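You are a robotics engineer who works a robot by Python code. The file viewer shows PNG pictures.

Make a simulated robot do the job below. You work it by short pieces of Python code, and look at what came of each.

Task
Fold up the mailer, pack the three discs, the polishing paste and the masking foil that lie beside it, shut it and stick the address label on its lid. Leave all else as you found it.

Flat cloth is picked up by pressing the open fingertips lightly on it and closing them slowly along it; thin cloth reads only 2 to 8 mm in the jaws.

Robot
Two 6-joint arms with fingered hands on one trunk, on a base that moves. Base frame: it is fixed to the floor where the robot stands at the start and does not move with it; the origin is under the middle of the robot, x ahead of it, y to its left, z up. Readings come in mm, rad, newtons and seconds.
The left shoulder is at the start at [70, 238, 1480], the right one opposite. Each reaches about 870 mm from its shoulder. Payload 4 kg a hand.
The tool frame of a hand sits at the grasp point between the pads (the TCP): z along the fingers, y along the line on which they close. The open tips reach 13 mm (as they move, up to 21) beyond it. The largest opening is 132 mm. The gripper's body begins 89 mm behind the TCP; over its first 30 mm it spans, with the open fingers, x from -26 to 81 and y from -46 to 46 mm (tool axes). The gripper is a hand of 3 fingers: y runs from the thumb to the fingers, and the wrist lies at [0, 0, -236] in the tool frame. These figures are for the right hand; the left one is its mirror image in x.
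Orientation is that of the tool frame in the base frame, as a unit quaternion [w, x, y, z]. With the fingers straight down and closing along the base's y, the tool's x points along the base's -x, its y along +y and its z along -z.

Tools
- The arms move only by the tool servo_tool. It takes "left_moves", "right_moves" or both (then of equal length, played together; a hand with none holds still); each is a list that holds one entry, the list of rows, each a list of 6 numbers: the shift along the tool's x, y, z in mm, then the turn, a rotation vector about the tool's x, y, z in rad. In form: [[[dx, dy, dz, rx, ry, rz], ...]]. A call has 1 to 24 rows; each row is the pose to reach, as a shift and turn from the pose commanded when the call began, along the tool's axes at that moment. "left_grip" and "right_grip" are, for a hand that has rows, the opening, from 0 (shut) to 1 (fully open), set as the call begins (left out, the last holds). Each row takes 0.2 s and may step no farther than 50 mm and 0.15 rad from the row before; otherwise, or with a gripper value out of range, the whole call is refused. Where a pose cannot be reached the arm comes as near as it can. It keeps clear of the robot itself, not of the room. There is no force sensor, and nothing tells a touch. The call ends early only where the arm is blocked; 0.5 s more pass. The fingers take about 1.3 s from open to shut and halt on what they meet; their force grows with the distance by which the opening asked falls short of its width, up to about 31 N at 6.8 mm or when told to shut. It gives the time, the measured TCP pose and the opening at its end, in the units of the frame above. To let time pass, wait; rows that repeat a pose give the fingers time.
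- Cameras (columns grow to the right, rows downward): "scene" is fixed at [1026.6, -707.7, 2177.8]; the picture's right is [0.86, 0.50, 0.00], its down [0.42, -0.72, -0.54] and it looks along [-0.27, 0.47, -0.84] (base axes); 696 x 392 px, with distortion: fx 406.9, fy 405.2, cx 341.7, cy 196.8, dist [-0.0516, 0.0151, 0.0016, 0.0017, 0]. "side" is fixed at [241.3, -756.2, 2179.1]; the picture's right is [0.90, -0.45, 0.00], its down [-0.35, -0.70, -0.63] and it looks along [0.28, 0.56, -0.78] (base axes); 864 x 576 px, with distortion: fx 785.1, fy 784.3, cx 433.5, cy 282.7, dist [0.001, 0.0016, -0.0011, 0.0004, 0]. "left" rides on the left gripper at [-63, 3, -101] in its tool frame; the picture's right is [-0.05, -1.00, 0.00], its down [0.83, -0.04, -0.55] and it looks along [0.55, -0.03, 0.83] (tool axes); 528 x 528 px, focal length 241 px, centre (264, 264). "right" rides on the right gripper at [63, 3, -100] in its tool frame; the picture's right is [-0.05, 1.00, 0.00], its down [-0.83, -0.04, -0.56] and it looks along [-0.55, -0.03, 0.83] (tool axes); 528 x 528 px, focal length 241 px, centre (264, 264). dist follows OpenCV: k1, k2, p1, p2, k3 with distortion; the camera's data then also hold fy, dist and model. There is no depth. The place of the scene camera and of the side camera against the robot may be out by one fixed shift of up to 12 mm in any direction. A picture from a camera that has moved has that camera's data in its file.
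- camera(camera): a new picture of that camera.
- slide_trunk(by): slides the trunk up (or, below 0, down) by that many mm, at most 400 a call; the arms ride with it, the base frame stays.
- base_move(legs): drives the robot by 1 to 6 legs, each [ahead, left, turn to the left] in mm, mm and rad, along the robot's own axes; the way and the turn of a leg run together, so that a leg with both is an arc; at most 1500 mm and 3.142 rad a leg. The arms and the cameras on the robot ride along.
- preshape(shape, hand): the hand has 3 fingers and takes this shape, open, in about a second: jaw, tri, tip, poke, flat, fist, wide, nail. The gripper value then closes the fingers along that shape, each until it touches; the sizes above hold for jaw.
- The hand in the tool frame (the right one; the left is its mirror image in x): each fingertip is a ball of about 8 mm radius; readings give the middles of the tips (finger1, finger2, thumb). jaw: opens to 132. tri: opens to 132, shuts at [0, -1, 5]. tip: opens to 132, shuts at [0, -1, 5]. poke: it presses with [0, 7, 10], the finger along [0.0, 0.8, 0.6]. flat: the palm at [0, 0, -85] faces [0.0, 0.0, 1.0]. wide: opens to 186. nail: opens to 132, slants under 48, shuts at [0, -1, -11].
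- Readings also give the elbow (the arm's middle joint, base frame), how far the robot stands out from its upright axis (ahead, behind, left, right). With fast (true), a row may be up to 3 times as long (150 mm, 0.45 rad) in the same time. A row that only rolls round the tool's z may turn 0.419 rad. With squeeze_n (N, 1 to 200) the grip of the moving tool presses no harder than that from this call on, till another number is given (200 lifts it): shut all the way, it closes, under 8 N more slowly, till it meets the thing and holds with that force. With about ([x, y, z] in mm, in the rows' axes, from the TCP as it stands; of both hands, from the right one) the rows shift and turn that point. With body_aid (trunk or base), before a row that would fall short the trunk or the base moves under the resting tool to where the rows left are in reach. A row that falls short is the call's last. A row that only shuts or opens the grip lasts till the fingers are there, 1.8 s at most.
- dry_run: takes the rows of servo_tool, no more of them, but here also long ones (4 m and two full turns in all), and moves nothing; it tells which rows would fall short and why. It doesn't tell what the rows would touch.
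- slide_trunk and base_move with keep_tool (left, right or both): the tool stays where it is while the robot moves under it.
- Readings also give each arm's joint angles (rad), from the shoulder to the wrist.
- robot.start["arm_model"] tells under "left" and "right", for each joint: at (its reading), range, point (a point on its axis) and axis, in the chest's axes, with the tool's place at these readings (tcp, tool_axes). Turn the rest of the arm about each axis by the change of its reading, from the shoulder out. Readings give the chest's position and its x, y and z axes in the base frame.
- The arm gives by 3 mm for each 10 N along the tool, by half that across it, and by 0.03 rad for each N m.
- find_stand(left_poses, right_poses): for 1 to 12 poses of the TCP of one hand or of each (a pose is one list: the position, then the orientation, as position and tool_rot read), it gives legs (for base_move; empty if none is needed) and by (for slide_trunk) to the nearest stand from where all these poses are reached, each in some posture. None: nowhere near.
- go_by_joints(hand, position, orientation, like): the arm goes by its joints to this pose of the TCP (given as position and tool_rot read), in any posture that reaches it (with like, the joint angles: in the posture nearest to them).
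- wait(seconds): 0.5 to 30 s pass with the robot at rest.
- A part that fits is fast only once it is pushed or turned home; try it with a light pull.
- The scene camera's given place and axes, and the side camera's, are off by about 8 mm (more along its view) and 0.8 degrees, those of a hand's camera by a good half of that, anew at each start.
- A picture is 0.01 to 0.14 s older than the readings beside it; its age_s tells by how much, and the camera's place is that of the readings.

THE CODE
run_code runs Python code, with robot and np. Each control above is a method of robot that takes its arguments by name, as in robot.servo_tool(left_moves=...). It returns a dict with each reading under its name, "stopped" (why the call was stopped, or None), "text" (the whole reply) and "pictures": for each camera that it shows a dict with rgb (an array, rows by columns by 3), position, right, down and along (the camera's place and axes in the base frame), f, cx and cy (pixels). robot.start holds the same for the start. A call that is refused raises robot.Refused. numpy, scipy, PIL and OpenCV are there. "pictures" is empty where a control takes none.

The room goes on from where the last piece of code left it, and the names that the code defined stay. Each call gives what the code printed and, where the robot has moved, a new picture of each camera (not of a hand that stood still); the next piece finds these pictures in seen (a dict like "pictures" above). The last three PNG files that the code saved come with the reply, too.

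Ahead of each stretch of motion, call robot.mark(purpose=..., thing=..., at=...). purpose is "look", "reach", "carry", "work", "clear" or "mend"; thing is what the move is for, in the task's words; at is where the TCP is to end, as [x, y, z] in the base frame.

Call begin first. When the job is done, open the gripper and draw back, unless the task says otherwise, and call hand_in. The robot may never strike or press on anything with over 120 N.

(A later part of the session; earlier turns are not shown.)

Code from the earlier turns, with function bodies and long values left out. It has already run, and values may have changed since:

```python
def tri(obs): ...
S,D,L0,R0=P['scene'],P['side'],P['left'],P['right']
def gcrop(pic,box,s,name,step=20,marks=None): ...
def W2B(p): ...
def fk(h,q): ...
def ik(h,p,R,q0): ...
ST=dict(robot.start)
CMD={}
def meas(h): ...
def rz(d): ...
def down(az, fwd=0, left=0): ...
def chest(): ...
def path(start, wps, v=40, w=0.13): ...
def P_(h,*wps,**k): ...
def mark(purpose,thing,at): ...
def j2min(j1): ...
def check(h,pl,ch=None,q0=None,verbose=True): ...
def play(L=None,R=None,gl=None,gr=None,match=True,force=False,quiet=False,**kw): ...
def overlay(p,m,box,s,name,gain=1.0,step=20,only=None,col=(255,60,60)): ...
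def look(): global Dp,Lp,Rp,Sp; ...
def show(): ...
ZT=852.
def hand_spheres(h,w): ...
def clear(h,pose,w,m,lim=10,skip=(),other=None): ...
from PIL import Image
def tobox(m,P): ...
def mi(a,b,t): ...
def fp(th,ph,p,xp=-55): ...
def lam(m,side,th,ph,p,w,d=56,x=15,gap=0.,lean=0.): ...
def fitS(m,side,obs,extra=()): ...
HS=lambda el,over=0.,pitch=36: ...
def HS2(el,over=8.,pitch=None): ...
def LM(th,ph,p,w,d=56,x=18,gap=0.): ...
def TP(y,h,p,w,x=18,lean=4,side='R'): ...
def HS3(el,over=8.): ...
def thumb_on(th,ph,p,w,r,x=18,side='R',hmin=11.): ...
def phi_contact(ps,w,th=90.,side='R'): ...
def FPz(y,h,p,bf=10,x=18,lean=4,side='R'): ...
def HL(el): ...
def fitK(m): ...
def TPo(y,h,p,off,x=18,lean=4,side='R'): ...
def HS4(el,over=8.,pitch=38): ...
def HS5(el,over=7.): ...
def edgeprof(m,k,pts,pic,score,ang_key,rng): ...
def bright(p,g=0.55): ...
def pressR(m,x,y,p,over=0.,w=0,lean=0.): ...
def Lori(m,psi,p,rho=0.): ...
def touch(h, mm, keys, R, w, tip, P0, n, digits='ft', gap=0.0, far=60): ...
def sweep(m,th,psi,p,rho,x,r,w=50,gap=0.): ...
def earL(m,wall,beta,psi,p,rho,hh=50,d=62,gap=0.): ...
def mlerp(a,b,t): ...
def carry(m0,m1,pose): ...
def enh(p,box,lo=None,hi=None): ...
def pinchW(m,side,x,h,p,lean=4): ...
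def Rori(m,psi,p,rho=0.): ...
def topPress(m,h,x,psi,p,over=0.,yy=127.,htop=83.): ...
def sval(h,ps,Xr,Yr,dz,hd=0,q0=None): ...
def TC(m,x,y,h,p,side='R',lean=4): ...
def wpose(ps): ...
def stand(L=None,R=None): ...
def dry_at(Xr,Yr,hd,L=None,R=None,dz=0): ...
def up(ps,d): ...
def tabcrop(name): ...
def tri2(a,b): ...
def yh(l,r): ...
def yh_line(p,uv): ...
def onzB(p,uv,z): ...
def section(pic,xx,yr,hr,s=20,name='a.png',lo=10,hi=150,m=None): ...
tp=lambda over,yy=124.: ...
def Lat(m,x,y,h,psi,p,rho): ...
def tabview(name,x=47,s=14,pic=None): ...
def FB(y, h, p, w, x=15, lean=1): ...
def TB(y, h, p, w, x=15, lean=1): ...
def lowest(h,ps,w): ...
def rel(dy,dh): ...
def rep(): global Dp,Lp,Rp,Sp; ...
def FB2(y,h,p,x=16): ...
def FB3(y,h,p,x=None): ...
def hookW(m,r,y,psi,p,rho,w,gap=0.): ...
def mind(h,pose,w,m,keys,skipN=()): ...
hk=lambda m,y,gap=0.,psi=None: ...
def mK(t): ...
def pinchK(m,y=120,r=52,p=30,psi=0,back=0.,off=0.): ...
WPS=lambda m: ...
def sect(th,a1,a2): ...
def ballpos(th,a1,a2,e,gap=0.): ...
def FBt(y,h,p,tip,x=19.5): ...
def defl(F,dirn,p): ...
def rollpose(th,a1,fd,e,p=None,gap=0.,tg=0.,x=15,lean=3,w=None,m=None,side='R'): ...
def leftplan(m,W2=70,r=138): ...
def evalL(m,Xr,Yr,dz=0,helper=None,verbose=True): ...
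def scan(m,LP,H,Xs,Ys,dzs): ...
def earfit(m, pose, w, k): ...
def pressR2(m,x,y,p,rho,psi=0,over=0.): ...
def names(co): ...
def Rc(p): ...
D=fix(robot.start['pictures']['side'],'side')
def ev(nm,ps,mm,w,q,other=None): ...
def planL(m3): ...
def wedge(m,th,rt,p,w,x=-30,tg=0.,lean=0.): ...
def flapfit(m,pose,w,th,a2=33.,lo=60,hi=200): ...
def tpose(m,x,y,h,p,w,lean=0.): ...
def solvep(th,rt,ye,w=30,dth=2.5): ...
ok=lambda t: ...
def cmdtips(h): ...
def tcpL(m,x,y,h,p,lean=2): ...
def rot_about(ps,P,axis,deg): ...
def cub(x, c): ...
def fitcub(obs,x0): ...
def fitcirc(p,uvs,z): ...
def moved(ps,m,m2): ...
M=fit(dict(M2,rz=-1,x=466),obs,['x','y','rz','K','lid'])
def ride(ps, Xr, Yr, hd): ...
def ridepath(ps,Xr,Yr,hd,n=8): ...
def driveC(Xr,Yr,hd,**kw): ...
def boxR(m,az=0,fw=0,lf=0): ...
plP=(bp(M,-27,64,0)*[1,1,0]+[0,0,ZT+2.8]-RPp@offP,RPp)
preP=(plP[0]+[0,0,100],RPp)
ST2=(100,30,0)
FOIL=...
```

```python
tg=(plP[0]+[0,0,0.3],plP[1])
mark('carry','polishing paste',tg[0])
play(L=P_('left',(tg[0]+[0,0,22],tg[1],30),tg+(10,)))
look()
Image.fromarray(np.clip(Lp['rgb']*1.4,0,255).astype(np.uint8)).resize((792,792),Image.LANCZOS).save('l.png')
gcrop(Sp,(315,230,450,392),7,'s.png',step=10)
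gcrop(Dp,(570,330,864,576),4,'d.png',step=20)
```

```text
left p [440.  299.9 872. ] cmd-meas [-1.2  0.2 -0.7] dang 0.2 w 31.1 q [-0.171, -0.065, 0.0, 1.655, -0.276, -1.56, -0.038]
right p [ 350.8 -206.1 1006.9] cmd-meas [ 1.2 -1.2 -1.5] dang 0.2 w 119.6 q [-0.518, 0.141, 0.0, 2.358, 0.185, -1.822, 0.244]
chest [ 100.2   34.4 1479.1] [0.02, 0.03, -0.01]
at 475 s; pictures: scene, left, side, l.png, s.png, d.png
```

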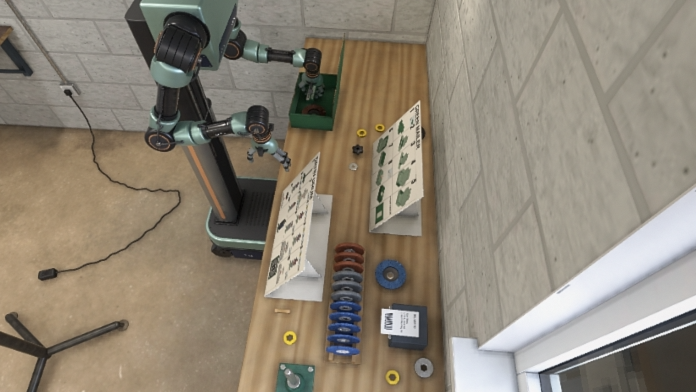

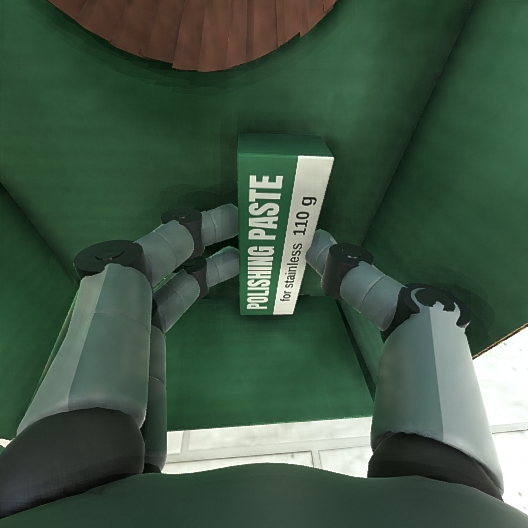

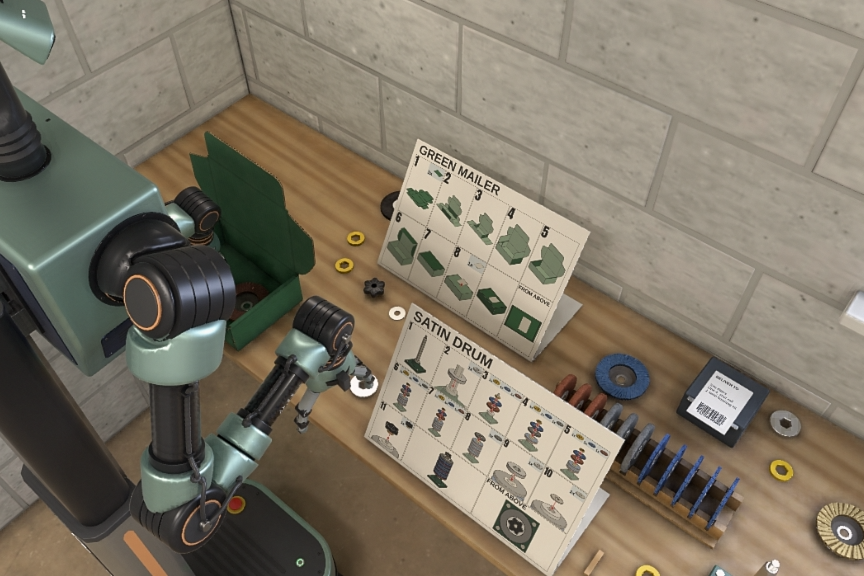

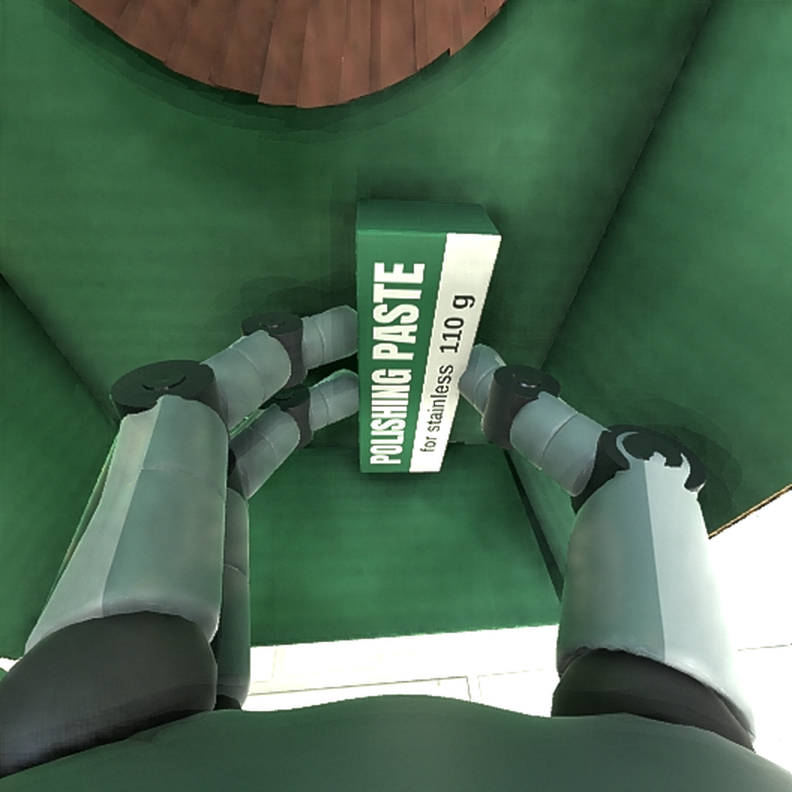

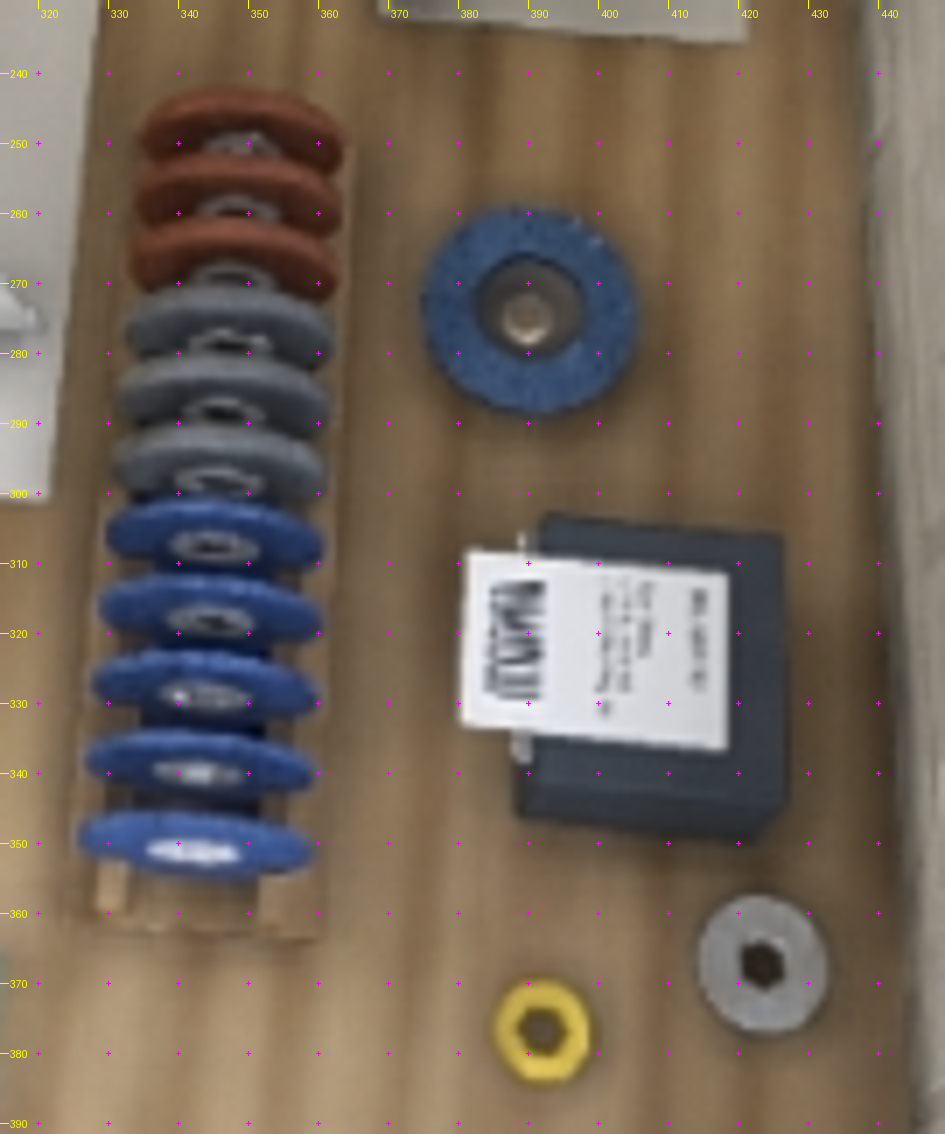

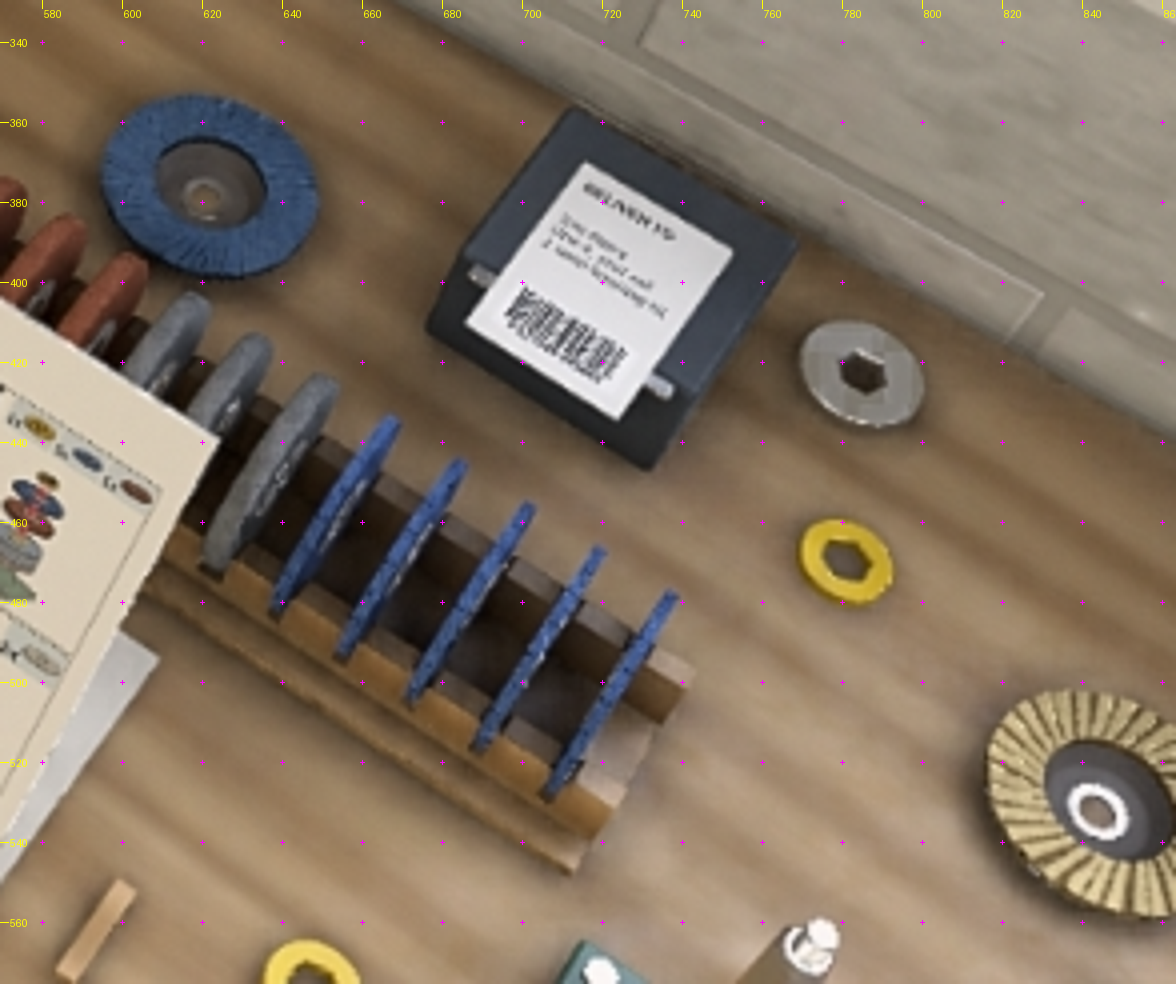

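```python
print('blue side',fitcirc(Dp,[(595,373),(604,357),(620,353),(640,362),(649,379),(641,394),(624,398),(603,389)],ZT+17)[0],'scene',fitcirc(Sp,[(374.7,273.5),(390,258.8),(405.7,274),(390,288.5)],ZT+17)[0],'bore',onzB(Dp,(620.7,379.7),ZT+1).round(1),onzB(Sp,(390,275.3),ZT+1).round(1))
print('beige',fitcirc(Dp,[(816.5,521),(822,508),(838,502),(858,508),(860,558.5),(840,553),(823,539)],ZT+17)[0],'bore',onzB(Dp,(844,532.3),ZT+1).round(1))
def triB(obs): X,r=tri(obs); return W2B(X).round(1),np.round(r,1)
print('disp top back-left',triB([(Dp,(712,356.5)),(Sp,(426.5,306))]),'back-right',triB([(Dp,(769,390)),(Sp,(427.5,345))]),'front-left',triB([(Dp,(685,393)),(Sp,(391.5,302.7))]))
LB={}
for nm,a,b in (('FL',(686,410),(381.3,308)),('FR',(724.7,434),(380.3,333)),('BL',(715.5,369.7),(418.7,311.5)),('BR',(752.5,392),(418.5,336.7))):
    LB[nm]=triB([(Dp,a),(Sp,b)]); print('label',nm,LB[nm])
print('disp foot',onzB(Dp,(675.7,411),ZT).round(),onzB(Dp,(732,447),ZT).round(),onzB(Sp,(388.3,346.5),ZT).round(),onzB(Sp,(422,350),ZT).round())
print('rack',[onzB(Sp,uv,z).round() for uv,z in (((365,250),ZT+5),((360,363),ZT+5),((363.5,261),ZT+60),((359,352),ZT+60),((326,349),ZT+60))])
def armclr(h,pl,ch,q0=None):
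    # least distance of upper arm, elbow, forearm and wrist from the SATIN card's top edge
    cp,cR=ch; q=np.array(ST[h+'_joint angles'] if q0 is None else q0); best=1e9
    for p,R in pl:
        q,e=ik(h,cR.T@(p-cp),cR.T@R,q); P=fk(h,q)[2]@cR.T+cp
        S_=[(P[3],72),(P[5],62)]+[(P[3]+(P[5]-P[3])*t,50) for t in np.linspace(0,1,9)]+[(P[1]+(P[3]-P[1])*t,55) for t in np.linspace(0,1,7)]
        for c_,r_ in S_:
            d_=np.linalg.norm(c_-[539,np.clip(c_[1],-646,-224),1114])-r_; best=min(best,d_)
    return best,e,q
```

```text
blue side [ 805.5 -535.8   52.5] scene [ 806.5 -536.1   53.2] bore [ 805.7 -536.4  853. ] [ 807.7 -536.8  853. ]
beige [ 777.4 -997.6   49.8] bore [ 779.  -997.7  853. ]
disp top back-left (array([ 915.7, -658.1,  923.6]), array([0.6, 0.6])) back-right (array([ 916.5, -775.5,  919.7]), array([0.1, 0.1])) front-left (array([ 805.9, -657.5,  928.1]), array([0.4, 0.4]))
label FL (array([ 774.8, -676.4,  927.4]), array([0., 0.]))
label FR (array([ 774. , -753.2,  927.6]), array([0., 0.]))
label BL (array([ 890.9, -677.6,  925.1]), array([0.2, 0.2]))
label BR (array([ 889.3, -753.9,  924.3]), array([0.4, 0.4]))
disp foot [ 812. -655.  852.] [ 809. -774.  852.] [ 807. -774.  852.] [ 912. -777.  852.]
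rack [array([ 717., -451.,  857.]), array([ 721., -832.,  857.]), array([ 712., -517.,  912.]), array([ 714., -810.,  912.]), array([ 615., -810.,  912.])]
at 475 s; pictures: none, as the robot has not moved
```

```python
BL_=np.array([806.,-536]); BE_=np.array([778.,-997.5])
def upose(X,Y,Z,az,fw=0,lf=0): return np.array([X,Y,Z],float),down(az,fw,lf)
for ST3 in ((235,-790,0),(250,-790,0),(265,-790,0),(265,-830,0)):
    ch=(np.array([ST3[0],ST3[1],1479.]),rz(ST3[2]))
    trL=upose(ST3[0]+375,ST3[1]+262,1180,-25,22); trR=upose(ST3[0]+375,ST3[1]-240,1180,0,22)
    plL=path(trL,[upose(770,-536,1165,-45,8),upose(806,-536,1060,-45),upose(*BL_,ZT+15.5,-45)])
    plR=path(trR,[upose(770,-997,1000,0),upose(*BE_,ZT+15.5,0)])
    print(ST3,'card',np.round(armclr('left',plL,ch)[0]),np.round(armclr('right',plR,ch)[0])); check('left',plL,ch=ch); check('right',plR,ch=ch)
```

```text
(235, -790, 0) card 43.0 305.0
left n 13 ikerr 30.2 margin 0.00 self 0.24 |j6|>1.20 jump 0.80 armYmax -352 armZmin 1049 q [0.67, 0.03, 0.0, 0.53, 0.02, -1.2, -0.81]
right n 11 ikerr 12.1 margin 0.00 self 0.08 |j6|>1.31 jump 0.44 armYmax -931 armZmin 1049 q [0.5, -0.05, 0.0, 0.81, -0.05, -1.31, 0.04]
(250, -790, 0) card 35.0 302.0
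left n 12 ikerr 33.7 margin 0.00 self 0.23 |j6|>1.27 jump 0.78 armYmax -352 armZmin 1049 q [0.57, 0.03, 0.0, 0.7, 0.02, -1.27, -0.81]
right n 10 ikerr 11.3 margin 0.00 self 0.07 |j6|>1.35 jump 0.45 armYmax -930 armZmin 1049 q [0.43, -0.05, 0.0, 0.92, -0.05, -1.35, 0.03]
(265, -790, 0) card 27.0 299.0
left n 12 ikerr 36.8 margin 0.00 self 0.21 |j6|>1.32 jump 0.79 armYmax -350 armZmin 1049 q [0.49, 0.03, 0.0, 0.83, 0.02, -1.32, -0.8]
right n 10 ikerr 11.3 margin 0.00 self 0.07 |j6|>1.38 jump 0.44 armYmax -929 armZmin 1049 q [0.37, -0.06, 0.0, 1.01, -0.05, -1.38, 0.03]
(265, -830, 0) card 29.0 306.0
left n 12 ikerr 28.0 margin 0.00 self 0.29 |j6|>1.31 jump 0.81 armYmax -376 armZmin 1049 q [0.5, 0.1, 0.0, 0.81, 0.09, -1.31, -0.86]
right n 10 ikerr 10.2 margin 0.00 self -0.04 |j6|>1.37 jump 0.45 armYmax -934 armZmin 1049 q [0.38, -0.13, 0.0, 0.99, -0.13, -1.37, 0.07]
at 475 s; pictures: none, as the robot has not moved
```

```python
qL0=np.array([0.5,0.03,0,0.9,0.02,-1.3,-0.8])
def mintilt(h,relx,rely,Z,az=0,q0=None):
    for fw in range(0,70,2):
        e,s,mar,q=sval(h,upose(relx,rely,Z,az,fw),0,0,0,0,q0=q0 if q0 is not None else qL0*[1,1,1,1,1,1,0])
        if e<1 and abs(q[5])<1.93: return fw
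for Z in (1000,1060,1110,1160):
    print(Z,[(rx_,mintilt('left',rx_,255,Z)) for rx_ in (260,320,380,440,500,560,600)])
```

```text
1000 [(260, 0), (320, 0), (380, 0), (440, 0), (500, 0), (560, 0), (600, 0)]
1060 [(260, 46), (320, 10), (380, 10), (440, 10), (500, 8), (560, 0), (600, 0)]
1110 [(260, None), (320, 60), (380, 18), (440, 20), (500, 16), (560, 12), (600, 4)]
1160 [(260, None), (320, None), (380, None), (440, 28), (500, 26), (560, 22), (600, 16)]
at 475 s; pictures: none, as the robot has not moved
```

```python
c=CMD['left']
trL=upose(362,285,1003,-25,3)
pl=[c]+P_('left',(c[0]+[0,0,14],c[1],14),(c[0]+[0,-6,92],c[1],38),trL+(40,))
print([clear('left',ps,54,M,lim=8,skip=('base',)) for ps in pl])
mark('clear','polishing paste',trL[0])
play(L=pl,gl=54/132)
look(); Image.fromarray(np.clip(Lp['rgb']*1.4,0,255).astype(np.uint8)).resize((792,792),Image.LANCZOS).save('l0.png')
mark('reach','blue and beige discs',[362,-538,1003])
driveC(100,-790,0); show(); look()
Image.fromarray(Lp['rgb']).resize((1056,1056),Image.LANCZOS).save('l.png'); Image.fromarray(Rp['rgb']).resize((1056,1056),Image.LANCZOS).save('r.png')
```

```text
[['bench:ftip 2'], [], [], [], [], [], [], [], []]
left p [ 363.1  285.5 1004.6] cmd-meas [-1.1 -0.5 -1.6] dang 0.3 w 54.8 q [-0.517, 0.112, 0.0, 2.354, 0.099, -1.777, -0.351]
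right p [ 350.7 -205.9 1007. ] cmd-meas [ 1.4 -1.4 -1.6] dang 0.2 w 119.6 q [-0.517, 0.141, 0.0, 2.36, 0.185, -1.822, 0.244]
chest [ 100.    34.8 1479. ] [-0.0, 0.03, -0.02]
robot 97.7 -782.7 -0.16 None [334.0, 268.0, 328.0, 335.0]
left p [ 365.2 -528.2 1003.5] cmd-meas [0. 0. 0.] dang 0.0 w 54.8 q [-0.517, 0.115, 0.0, 2.353, 0.103, -1.777, -0.349]
right p [  353.1 -1021.4  1007.9] cmd-meas [0. 0. 0.] dang 0.0 w 119.6 q [-0.518, 0.141, 0.0, 2.36, 0.185, -1.822, 0.246]
chest [ 101.5 -779.9 1478.9] [-0.06, 0.02, -0.01]
at 483 s; pictures: scene, right, left, side, l0.png, l.png, r.png
```

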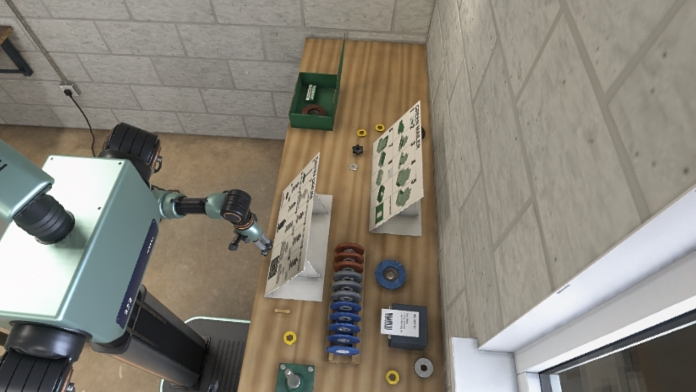

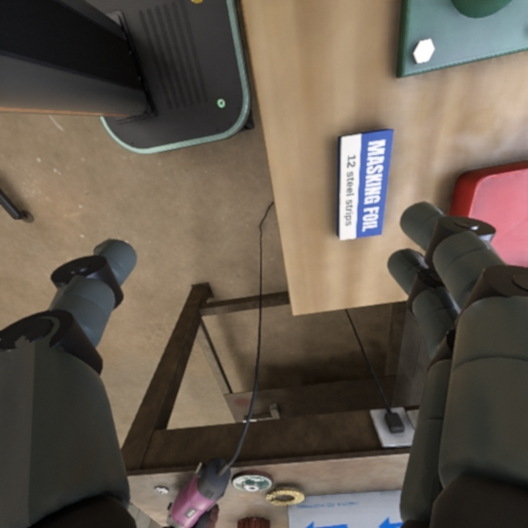

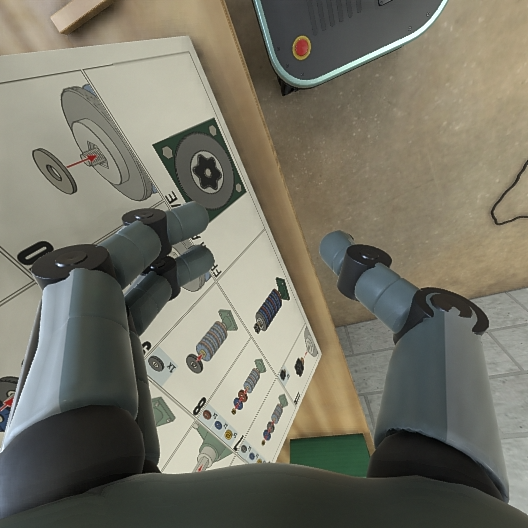

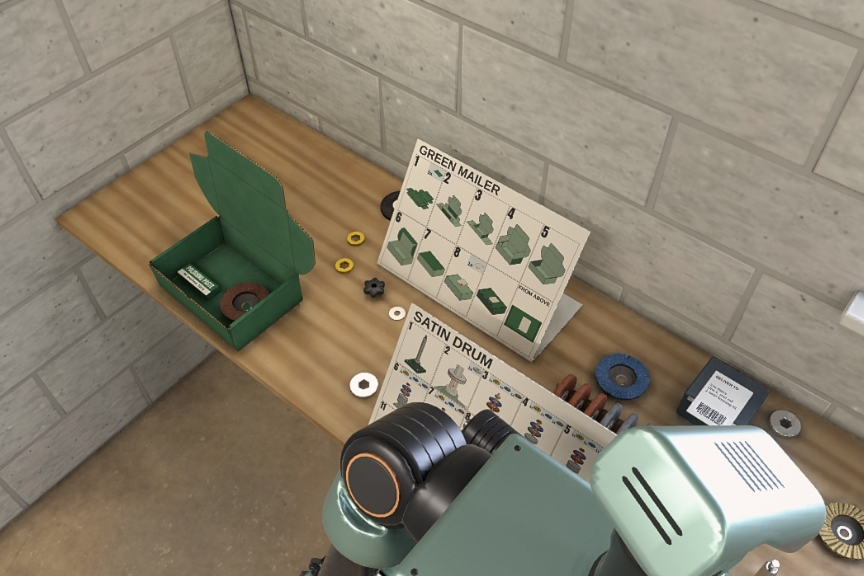

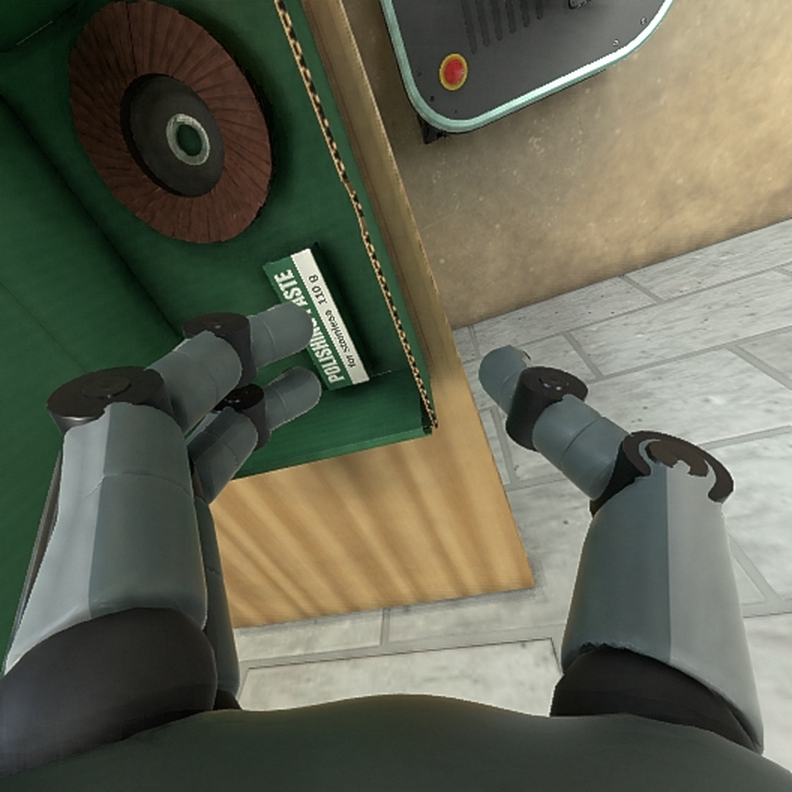

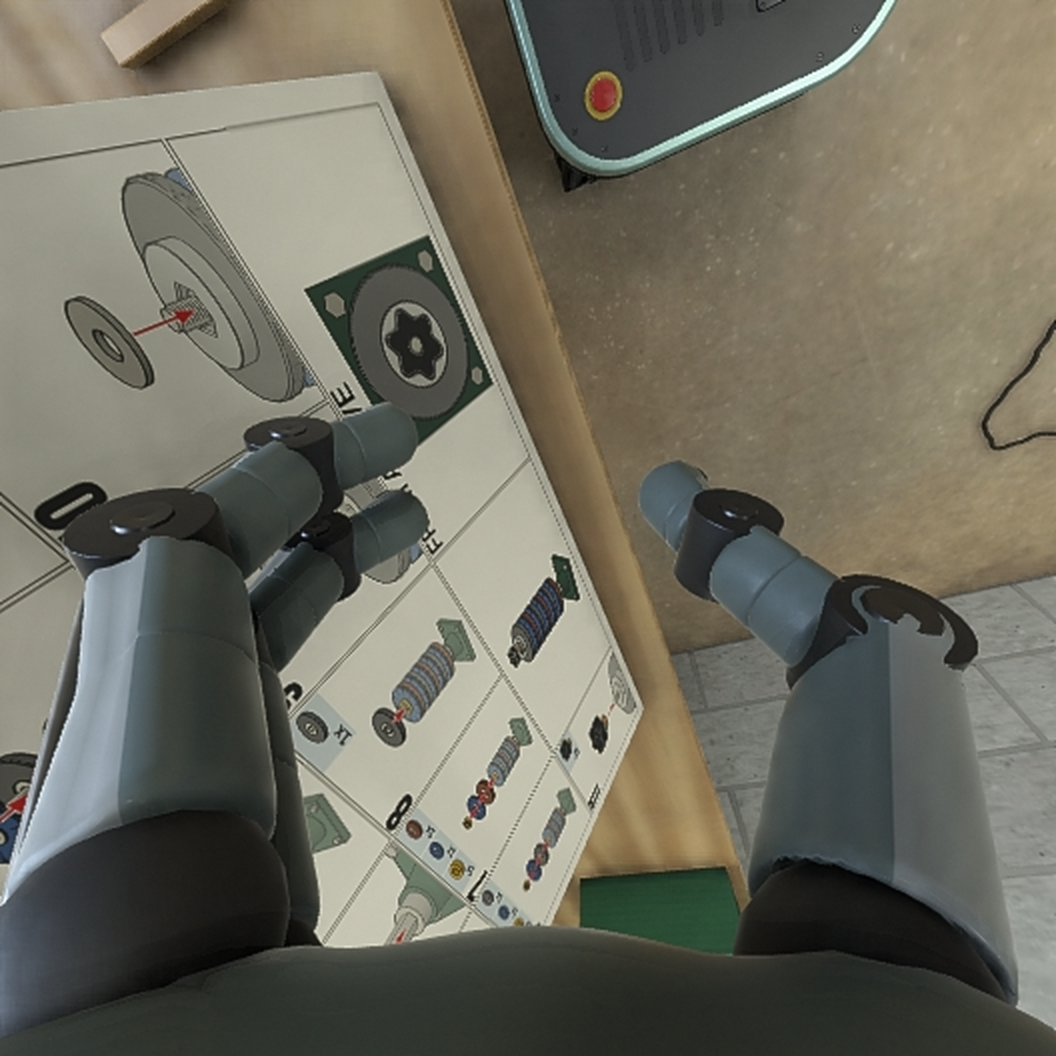

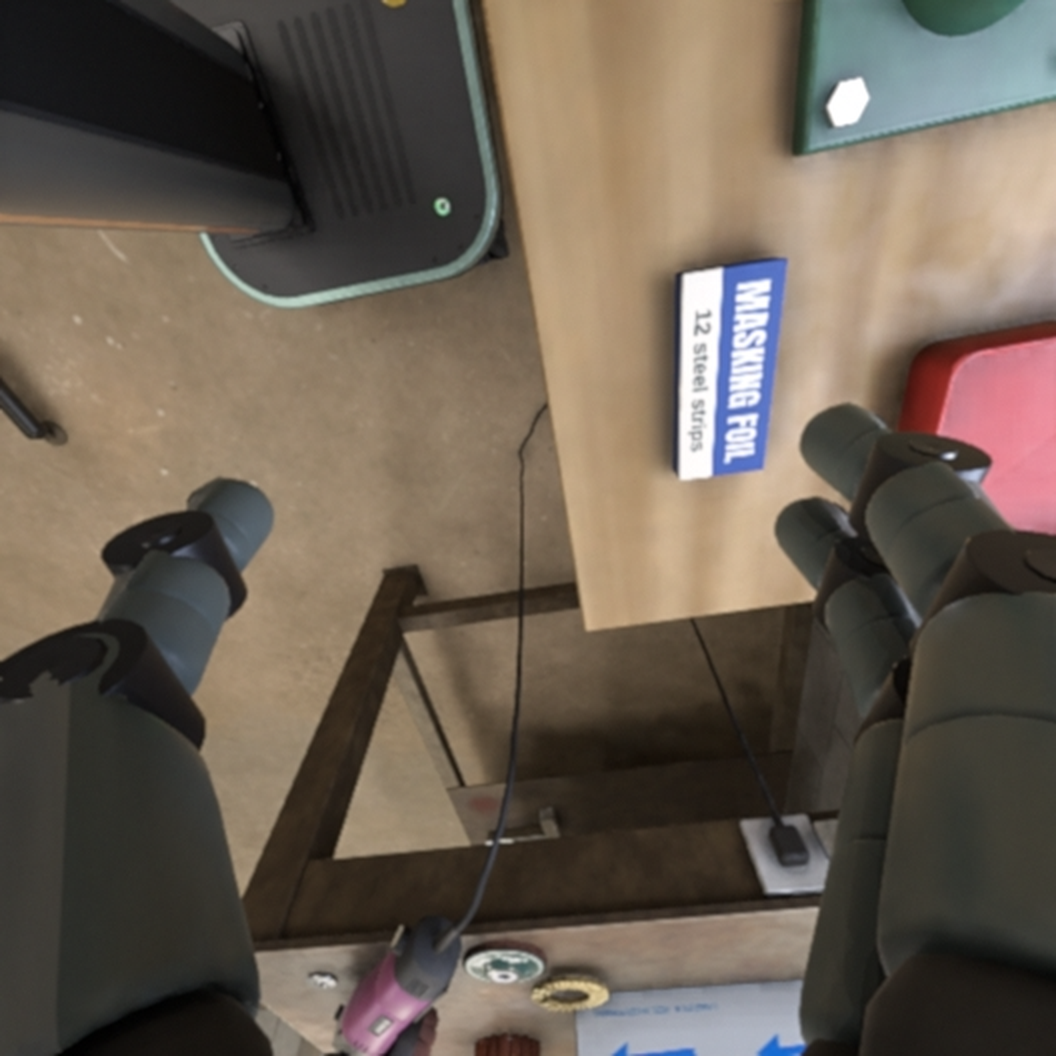

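```python
FOIL=fitcub([(Rp,(-1,1,1),(340,136.3)),(Rp,(1,1,1),(393.5,129.3)),(Rp,(-1,-1,1),(339.7,239.7)),(Rp,(1,-1,1),(381.3,234)),(Rp,(-1,1,0),(338,137.5)),(Rp,(-1,-1,0),(336.5,235))],FOIL)
print('toolbox corner',[onzB(Rp,(458,176),z).round() for z in (ZT,ZT+50,ZT+90)],'spindle base',onzB(Rp,(398,77),ZT).round())
print('spindle top',triB([(D,(773,563)),(S,(288.5,372))]))
CARD=np.array([[391,852.],[539,1114.]])
def cardclr(h,ps,w):
    Sx,N=hand_spheres(h,w); P=Sx[:,:3]@ps[1].T+ps[0]; a,b=CARD; u=(b-a)/np.linalg.norm(b-a)
    t=np.clip((P[:,[0,2]]-a)@u,0,np.linalg.norm(b-a)); d2=np.linalg.norm(P[:,[0,2]]-(a+t[:,None]*u),axis=1); dy=np.maximum(0,np.maximum(P[:,1]+224,-646-P[:,1]))
    d_=np.hypot(d2,dy)-Sx[:,3]; return d_.min()
for rely in (255,320,380):
    for Z in (1110,1140,1170):
        print(rely,Z,[(rx_,mintilt('left',rx_,rely,Z)) for rx_ in (320,350,380,410,440,470)])
```

```text
[  448.7 -1044.2    -1.8    45.2   100.2    11. ] [ 0.8  1.1 -0.2 -0.2 -0.5 -0.3  0.2 -0.  -0.4 -0.7  0.1  0.3]
toolbox corner [array([  545., -1049.,   852.]), array([  509., -1034.,   902.]), array([  480., -1021.,   942.])] spindle base [ 478. -958.  852.]
spindle top (array([ 502.8, -900.3, 1119.8]), array([3.3, 3.3]))
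255 1110 [(320, 60), (350, 18), (380, 18), (410, 20), (440, 20), (470, 18)]
255 1140 [(320, 68), (350, 66), (380, 64), (410, 24), (440, 24), (470, 24)]
255 1170 [(320, None), (350, None), (380, None), (410, 28), (440, 28), (470, 28)]
320 1110 [(320, 2), (350, 6), (380, 10), (410, 12), (440, 12), (470, 14)]
320 1140 [(320, 2), (350, 6), (380, 10), (410, 14), (440, 16), (470, 18)]
320 1170 [(320, 2), (350, 8), (380, 12), (410, 16), (440, 20), (470, 20)]
380 1110 [(320, None), (350, 0), (380, 0), (410, 2), (440, 6), (470, 8)]
380 1140 [(320, None), (350, 0), (380, 0), (410, 4), (440, 8), (470, 10)]
380 1170 [(320, None), (350, 0), (380, 2), (410, 6), (440, 10), (470, 12)]
at 483 s; pictures: none, as the robot has not moved
```

```python
def spinclr(h,ps,w):
    Sx,N=hand_spheres(h,w); P=Sx[:,:3]@ps[1].T+ps[0]
    return (np.hypot(np.linalg.norm(P[:,:2]-[525,-904],axis=1),np.maximum(0,P[:,2]-1120))-Sx[:,3]-16).min()
ST3=(243,-783,0)
wl=[upose(385,-470,1090,-32,0),upose(430,-445,1165,-38,8),upose(540,-455,1172,-45,14),upose(662,-490,1168,-45,14)]
wr=[upose(480,-1052,1018,0),upose(570,-1048,1012,0),upose(636,-1012,990,0)]
pl=P_('left',*wl,v=45); pr=P_('right',*wr,v=45)
check('left',pl); check('right',pr)
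print(np.round([cardclr('left',ps,132) for ps in pl]),np.round([spinclr('right',ps,132) for ps in pr]),armclr('left',pl,chest())[0])
if min(cardclr('left',ps,132) for ps in pl)>12:
    mark('reach','blue and beige discs',[806,-536,ZT+15])
    play(L=pl,R=pr,gl=1,gr=1,quiet=True)
    driveC(*ST3); show(); look()
    Image.fromarray(Lp['rgb']).resize((1056,1056),Image.LANCZOS).save('l.png'); Image.fromarray(Rp['rgb']).resize((1056,1056),Image.LANCZOS).save('r.png')
```

```text
left n 12 ikerr 10.8 margin 0.00 self 0.38 |j6|>1.31 jump 0.53 armYmax -149 armZmin 1125 q [0.49, 0.19, 0.0, 1.78, 0.2, -2.01, -0.74]
right n 8 ikerr 0.0 margin 0.05 self 0.16 |j6|>1.76 jump 0.18 armYmax -941 armZmin 1098 q [0.4, -0.01, 0.0, 1.35, -0.01, -1.76, 0.0]
[34. 43. 52. 53. 55. 63. 53. 54. 56. 32. 42. 74.] [103.  76.  58.  48.  47.  57.  66.  86.] 145.5210575214944
left n 12 ikerr 10.8 margin 0.00 self 0.38 |j6|>1.31 jump 0.53 armYmax -149 armZmin 1125 q [0.49, 0.19, 0.0, 1.78, 0.2, -2.01, -0.74]
Traceback (most recent call last):
  File "code308", line 12, in <module>
    play(L=pl,R=pr,gl=1,gr=1,quiet=True)
    ~~~~^^^^^^^^^^^^^^^^^^^^^^^^^^^^^^^^
  File "code16", line 22, in play
    if not force and (e>4 or ym>728): check(h,pls[h]); raise Exception('plan not ok')
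                                                       ^^^^^^^^^^^^^^^^^^^^^^^^^^^^^^
Exception: plan not ok
at 483 s; pictures: none, as the robot has not moved
```

```python
wl=[upose(385,-470,1090,-32,2),upose(430,-445,1165,-38,10),upose(540,-455,1174,-45,19),upose(662,-490,1166,-45,20)]
pl=P_('left',*wl,v=45); pr=P_('right',*wr,v=45)
check('left',pl)
print(np.round([cardclr('left',ps,132) for ps in pl]))
if min(cardclr('left',ps,132) for ps in pl)>12:
    mark('reach','blue and beige discs',[806,-536,ZT+15])
    play(L=pl,R=pr,gl=1,gr=1,quiet=True)
    driveC(*ST3); show(); look()
    Image.fromarray(Lp['rgb']).resize((1056,1056),Image.LANCZOS).save('l.png'); Image.fromarray(Rp['rgb']).resize((1056,1056),Image.LANCZOS).save('r.png')
```

```text
left n 12 ikerr 8.2 margin 0.01 self 0.38 |j6|>1.25 jump 0.46 armYmax -149 armZmin 1126 q [0.42, 0.2, 0.0, 1.87, 0.21, -1.93, -0.72]
[35. 44. 53. 55. 56. 64. 57. 58. 53. 28. 40. 73.]
left n 12 ikerr 8.2 margin 0.01 self 0.38 |j6|>1.25 jump 0.46 armYmax -149 armZmin 1126 q [0.42, 0.2, 0.0, 1.87, 0.21, -1.93, -0.72]
Traceback (most recent call last):
  File "code309", line 7, in <module>
    play(L=pl,R=pr,gl=1,gr=1,quiet=True)
    ~~~~^^^^^^^^^^^^^^^^^^^^^^^^^^^^^^^^
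  File "code16", line 22, in play
    if not force and (e>4 or ym>728): check(h,pls[h]); raise Exception('plan not ok')
                                                       ^^^^^^^^^^^^^^^^^^^^^^^^^^^^^^
Exception: plan not ok
at 483 s; pictures: none, as the robot has not moved
```

```python
def rowsinfo(h,pl,ch=None,q0=None):
    cp,cR=ch or chest(); q=np.array(ST[h+'_joint angles'] if q0 is None else q0)
    for p,R in pl:
        q,e=ik(h,cR.T@(p-cp),cR.T@R,q); print(p.round(),'e%.1f s%.2f'%(e,q[1]-j2min(q[0])),np.round(q,2).tolist())
rowsinfo('left',pl)
```

```text
[ 372. -509. 1032.] e0.0 s0.46 [-0.46, 0.31, 0.0, 2.39, 0.28, -1.86, -0.24]
[ 378. -489. 1061.] e0.0 s0.70 [-0.42, 0.55, 0.0, 2.43, 0.51, -1.87, -0.09]
[ 385. -470. 1090.] e0.0 s1.01 [-0.39, 0.86, 0.0, 2.46, 0.78, -1.78, 0.09]
[ 400. -462. 1115.] e0.0 s1.26 [-0.38, 1.11, 0.0, 2.49, 0.93, -1.62, 0.19]
[ 415. -453. 1140.] e1.5 s1.72 [-0.45, 1.57, 0.0, 2.5, 1.09, -1.25, 0.38]
[ 430. -445. 1165.] e8.2 s1.72 [-0.34, 1.57, 0.0, 2.5, 1.15, -1.3, 0.33]
[ 467. -448. 1168.] e0.0 s1.35 [-0.18, 1.2, 0.0, 2.44, 1.03, -1.57, 0.09]
[ 503. -452. 1171.] e0.0 s1.02 [-0.02, 0.87, 0.0, 2.36, 0.85, -1.81, -0.15]
[ 540. -455. 1174.] e0.0 s0.83 [0.08, 0.68, 0.0, 2.28, 0.7, -1.88, -0.34]
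[ 581. -467. 1171.] e0.0 s0.60 [0.21, 0.45, 0.0, 2.16, 0.49, -1.97, -0.52]
[ 621. -478. 1169.] e0.0 s0.46 [0.32, 0.3, 0.0, 2.02, 0.33, -1.97, -0.65]
[ 662. -490. 1166.] e0.0 s0.38 [0.42, 0.2, 0.0, 1.87, 0.21, -1.93, -0.72]
at 483 s; pictures: none, as the robot has not moved
```

```python
wl=[upose(392,-470,1072,-32,1),upose(440,-445,1128,-38,8),upose(495,-445,1170,-42,15),upose(560,-460,1178,-45,21),upose(662,-490,1166,-45,21)]
pl=P_('left',*wl,v=45); pr=P_('right',*wr,v=45)
e_=check('left',pl)[0]
print(np.round([cardclr('left',ps,132) for ps in pl]))
if min(cardclr('left',ps,132) for ps in pl)>12 and e_<1:
    mark('reach','blue and beige discs',[806,-536,ZT+15])
    play(L=pl,R=pr,gl=1,gr=1,quiet=True)
    driveC(*ST3); show(); look()
    Image.fromarray(Lp['rgb']).resize((1056,1056),Image.LANCZOS).save('l.png'); Image.fromarray(Rp['rgb']).resize((1056,1056),Image.LANCZOS).save('r.png')
```

```text
left n 12 ikerr 0.0 margin 0.05 self 0.38 |j6|>1.58 jump 0.24 armYmax -178 armZmin 1124 q [0.41, 0.2, 0.0, 1.88, 0.22, -1.92, -0.72]
[30. 33. 37. 34. 30. 36. 56. 65. 41. 30. 45. 73.]
robot 245.4 -783.6 0.01 None [636.0, 270.0, 361.0, 293.0]
left p [ 809.4 -491.3 1167.4] cmd-meas [0. 0. 0.] dang 0.0 w 132.1 q [0.398, 0.209, 0.0, 1.908, 0.223, -1.929, -0.714]
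right p [  784.1 -1012.7   987.7] cmd-meas [0. 0. 0.] dang 0.0 w 131.8 q [0.382, -0.014, 0.0, 1.386, -0.012, -1.766, 0.0]
chest [ 253.2 -781.4 1479.5] [-0.01, 0.25, 0.14]
at 488 s; pictures: scene, right, left, side, l.png, r.png
```

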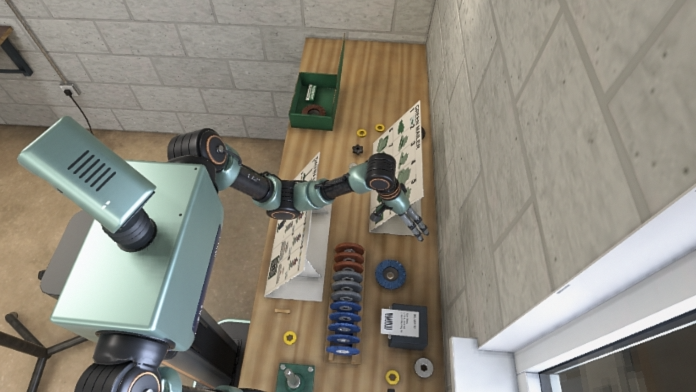

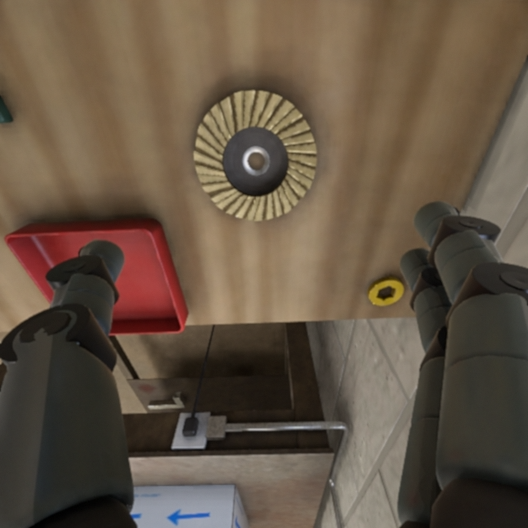

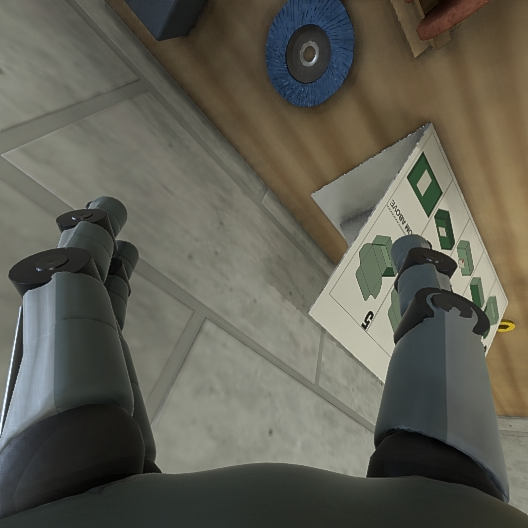

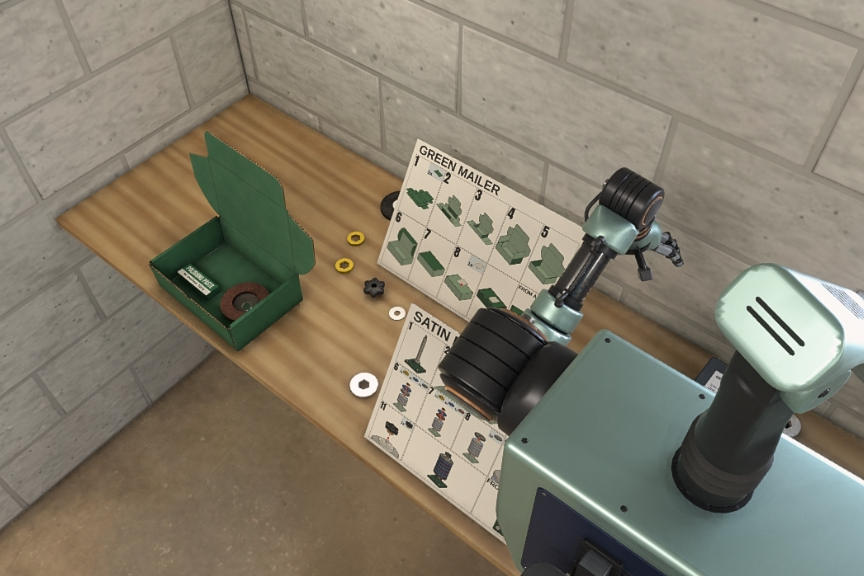

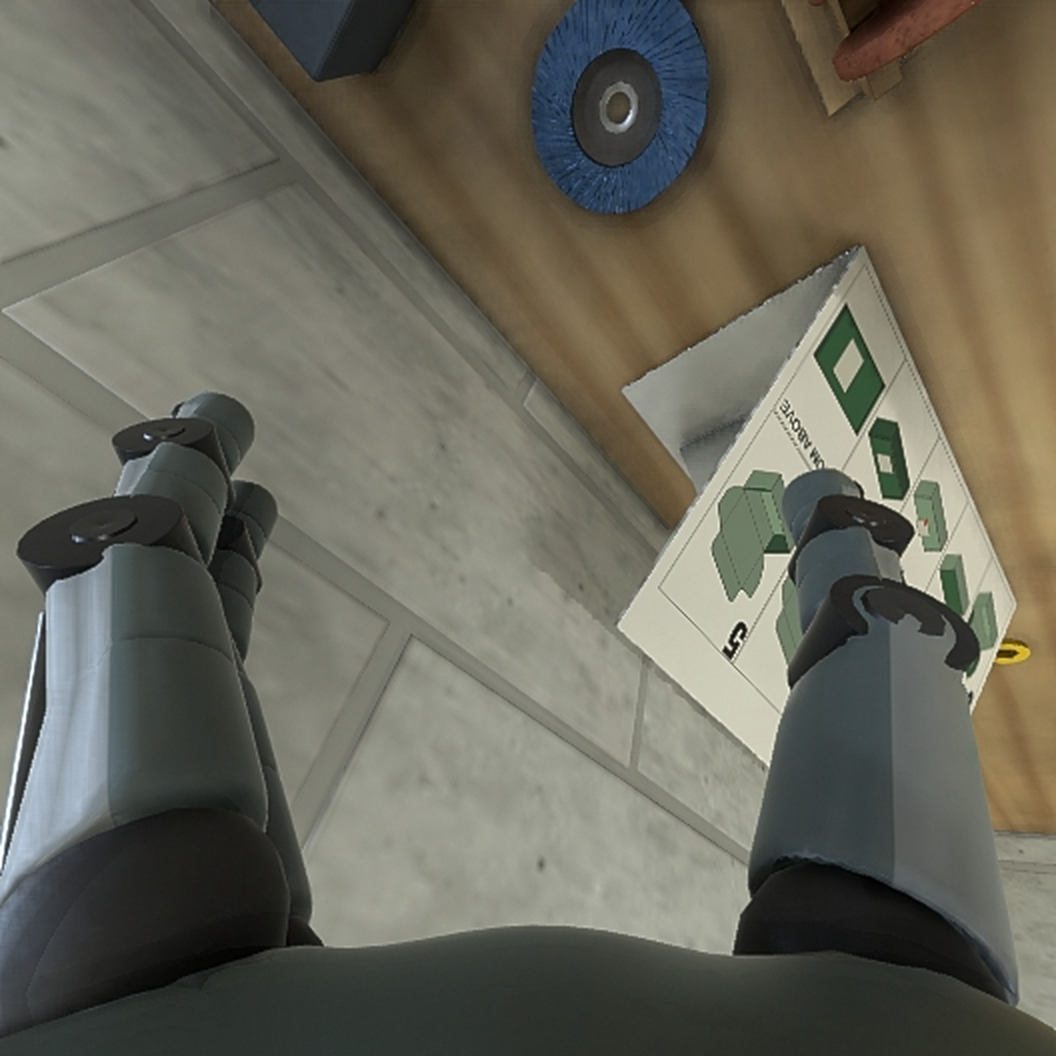

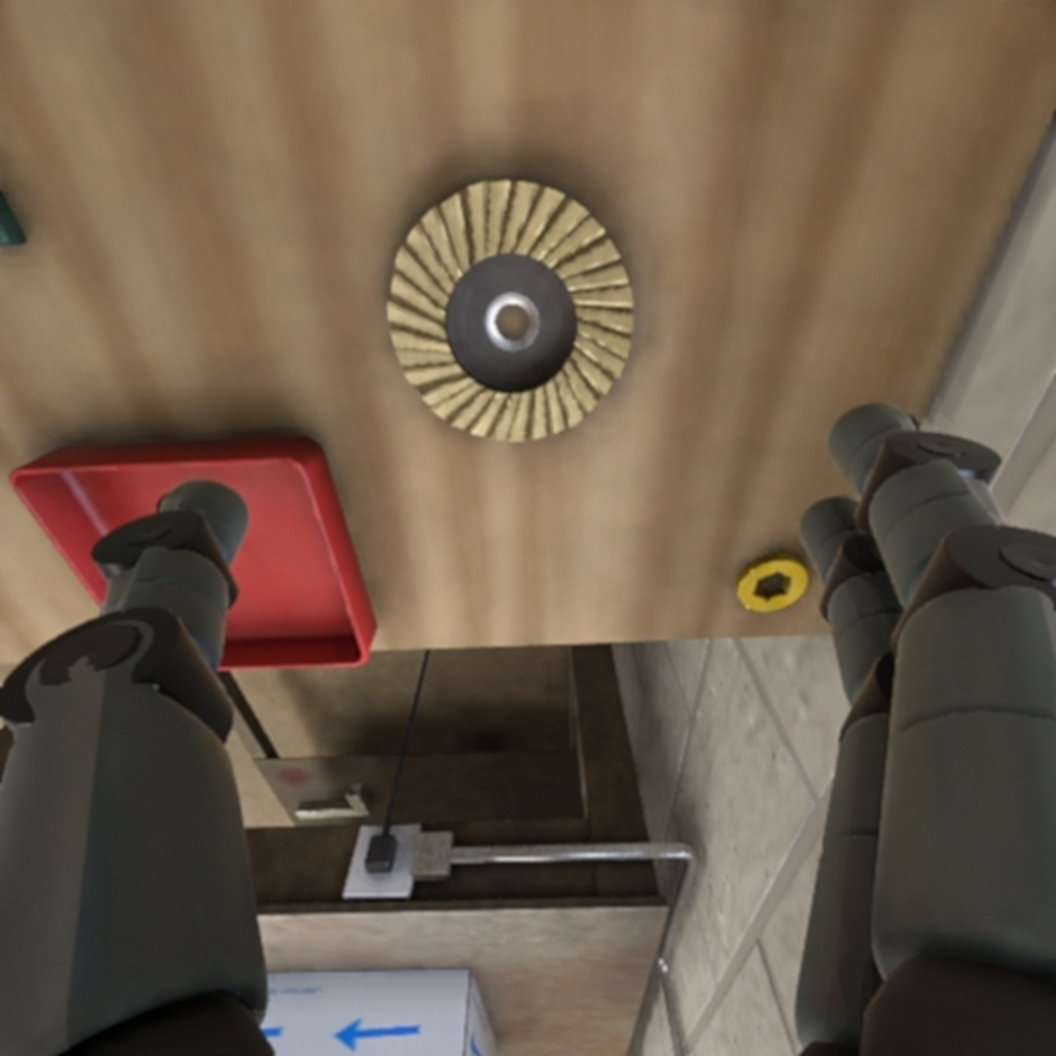

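```python
for z in (17,22): print(z,'beige',fitcirc(Rp,[(194,155),(211,110),(255,90),(298,108),(317,155),(299,203),(256,220.5),(212,203)],ZT+z)[0])
print('bore',fitcirc(Rp,[(242.5,160.5),(256,146),(270,160.5),(256,175.5)],ZT+1)[0])
print('blue',fitcirc(Lp,[(265.5,55),(275,18),(346,12),(355,42),(342,85),(306,107),(277,90)],ZT+17)[0],'bore',onzB(Lp,(309.3,53),ZT+1).round(1))
gBl=upose(806.5,-536,ZT+15.5,-45); gBe=upose(779,-997,ZT+15.5,0)
pl=P_('left',upose(808,-520,1080,-45,8),upose(807,-536,990,-45,0),upose(806.5,-536,ZT+60,-45),gBl+(16,),v=40)
check('left',pl); print('card',armclr('left',pl,chest())[0], 'SATIN card now',[onzB(Sp,uv,z).round() for uv,z in (((319,152.5),1114),((304.5,273),1114))])
```

```text
17 beige [ 777.5 -994.6   50.5]
22 beige [ 777.7 -993.6   49.3]
bore [ 777.6 -994.8   12.2]
blue [ 807.  -534.7   52.3] bore [ 806.8 -536.3  853. ]
left n 11 ikerr 0.0 margin 0.09 self 0.20 |j6|>1.28 jump 0.16 armYmax -423 armZmin 1049 q [0.56, 0.01, 0.0, 0.72, 0.01, -1.28, -0.8]
card 33.21345339301892 SATIN card now [array([ 539., -230., 1114.]), array([ 545., -654., 1114.])]
at 488 s; pictures: none, as the robot has not moved
```

```python
gBl=upose(806.8,-535.8,ZT+15.5,-45); gBe=upose(777.8,-995.5,ZT+15.5,0)
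pl=P_('left',upose(808,-520,1080,-45,8),upose(807,-536,990,-45,0),upose(806.8,-536,ZT+55,-45),gBl+(16,),v=40)
pr=P_('right',upose(778,-996,ZT+55,0),gBe+(16,),v=30)
pr=[CMD['right']]*(len(pl)-len(pr))+pr
mark('reach','blue and beige discs',gBl[0])
play(L=pl,R=pr); look()
Image.fromarray(np.hstack([Lp['rgb'],Rp['rgb']])).resize((1584,792),Image.LANCZOS).save('l.png')
```

```text
left p [ 803.9 -535.8  865.9] cmd-meas [ 2.9 -0.   1.6] dang 0.2 w 132.1 q [0.538, 0.01, 0.0, 0.759, 0.007, -1.292, -0.796]
right p [ 777.7 -995.7  868. ] cmd-meas [ 0.1  0.2 -0.5] dang 0.2 w 131.8 q [0.405, -0.042, 0.0, 0.969, -0.038, -1.372, 0.021]
chest [ 250.6 -782.  1478.8] [-0.01, 0.17, 0.14]
at 492 s; pictures: scene, right, left, side, l.png
```

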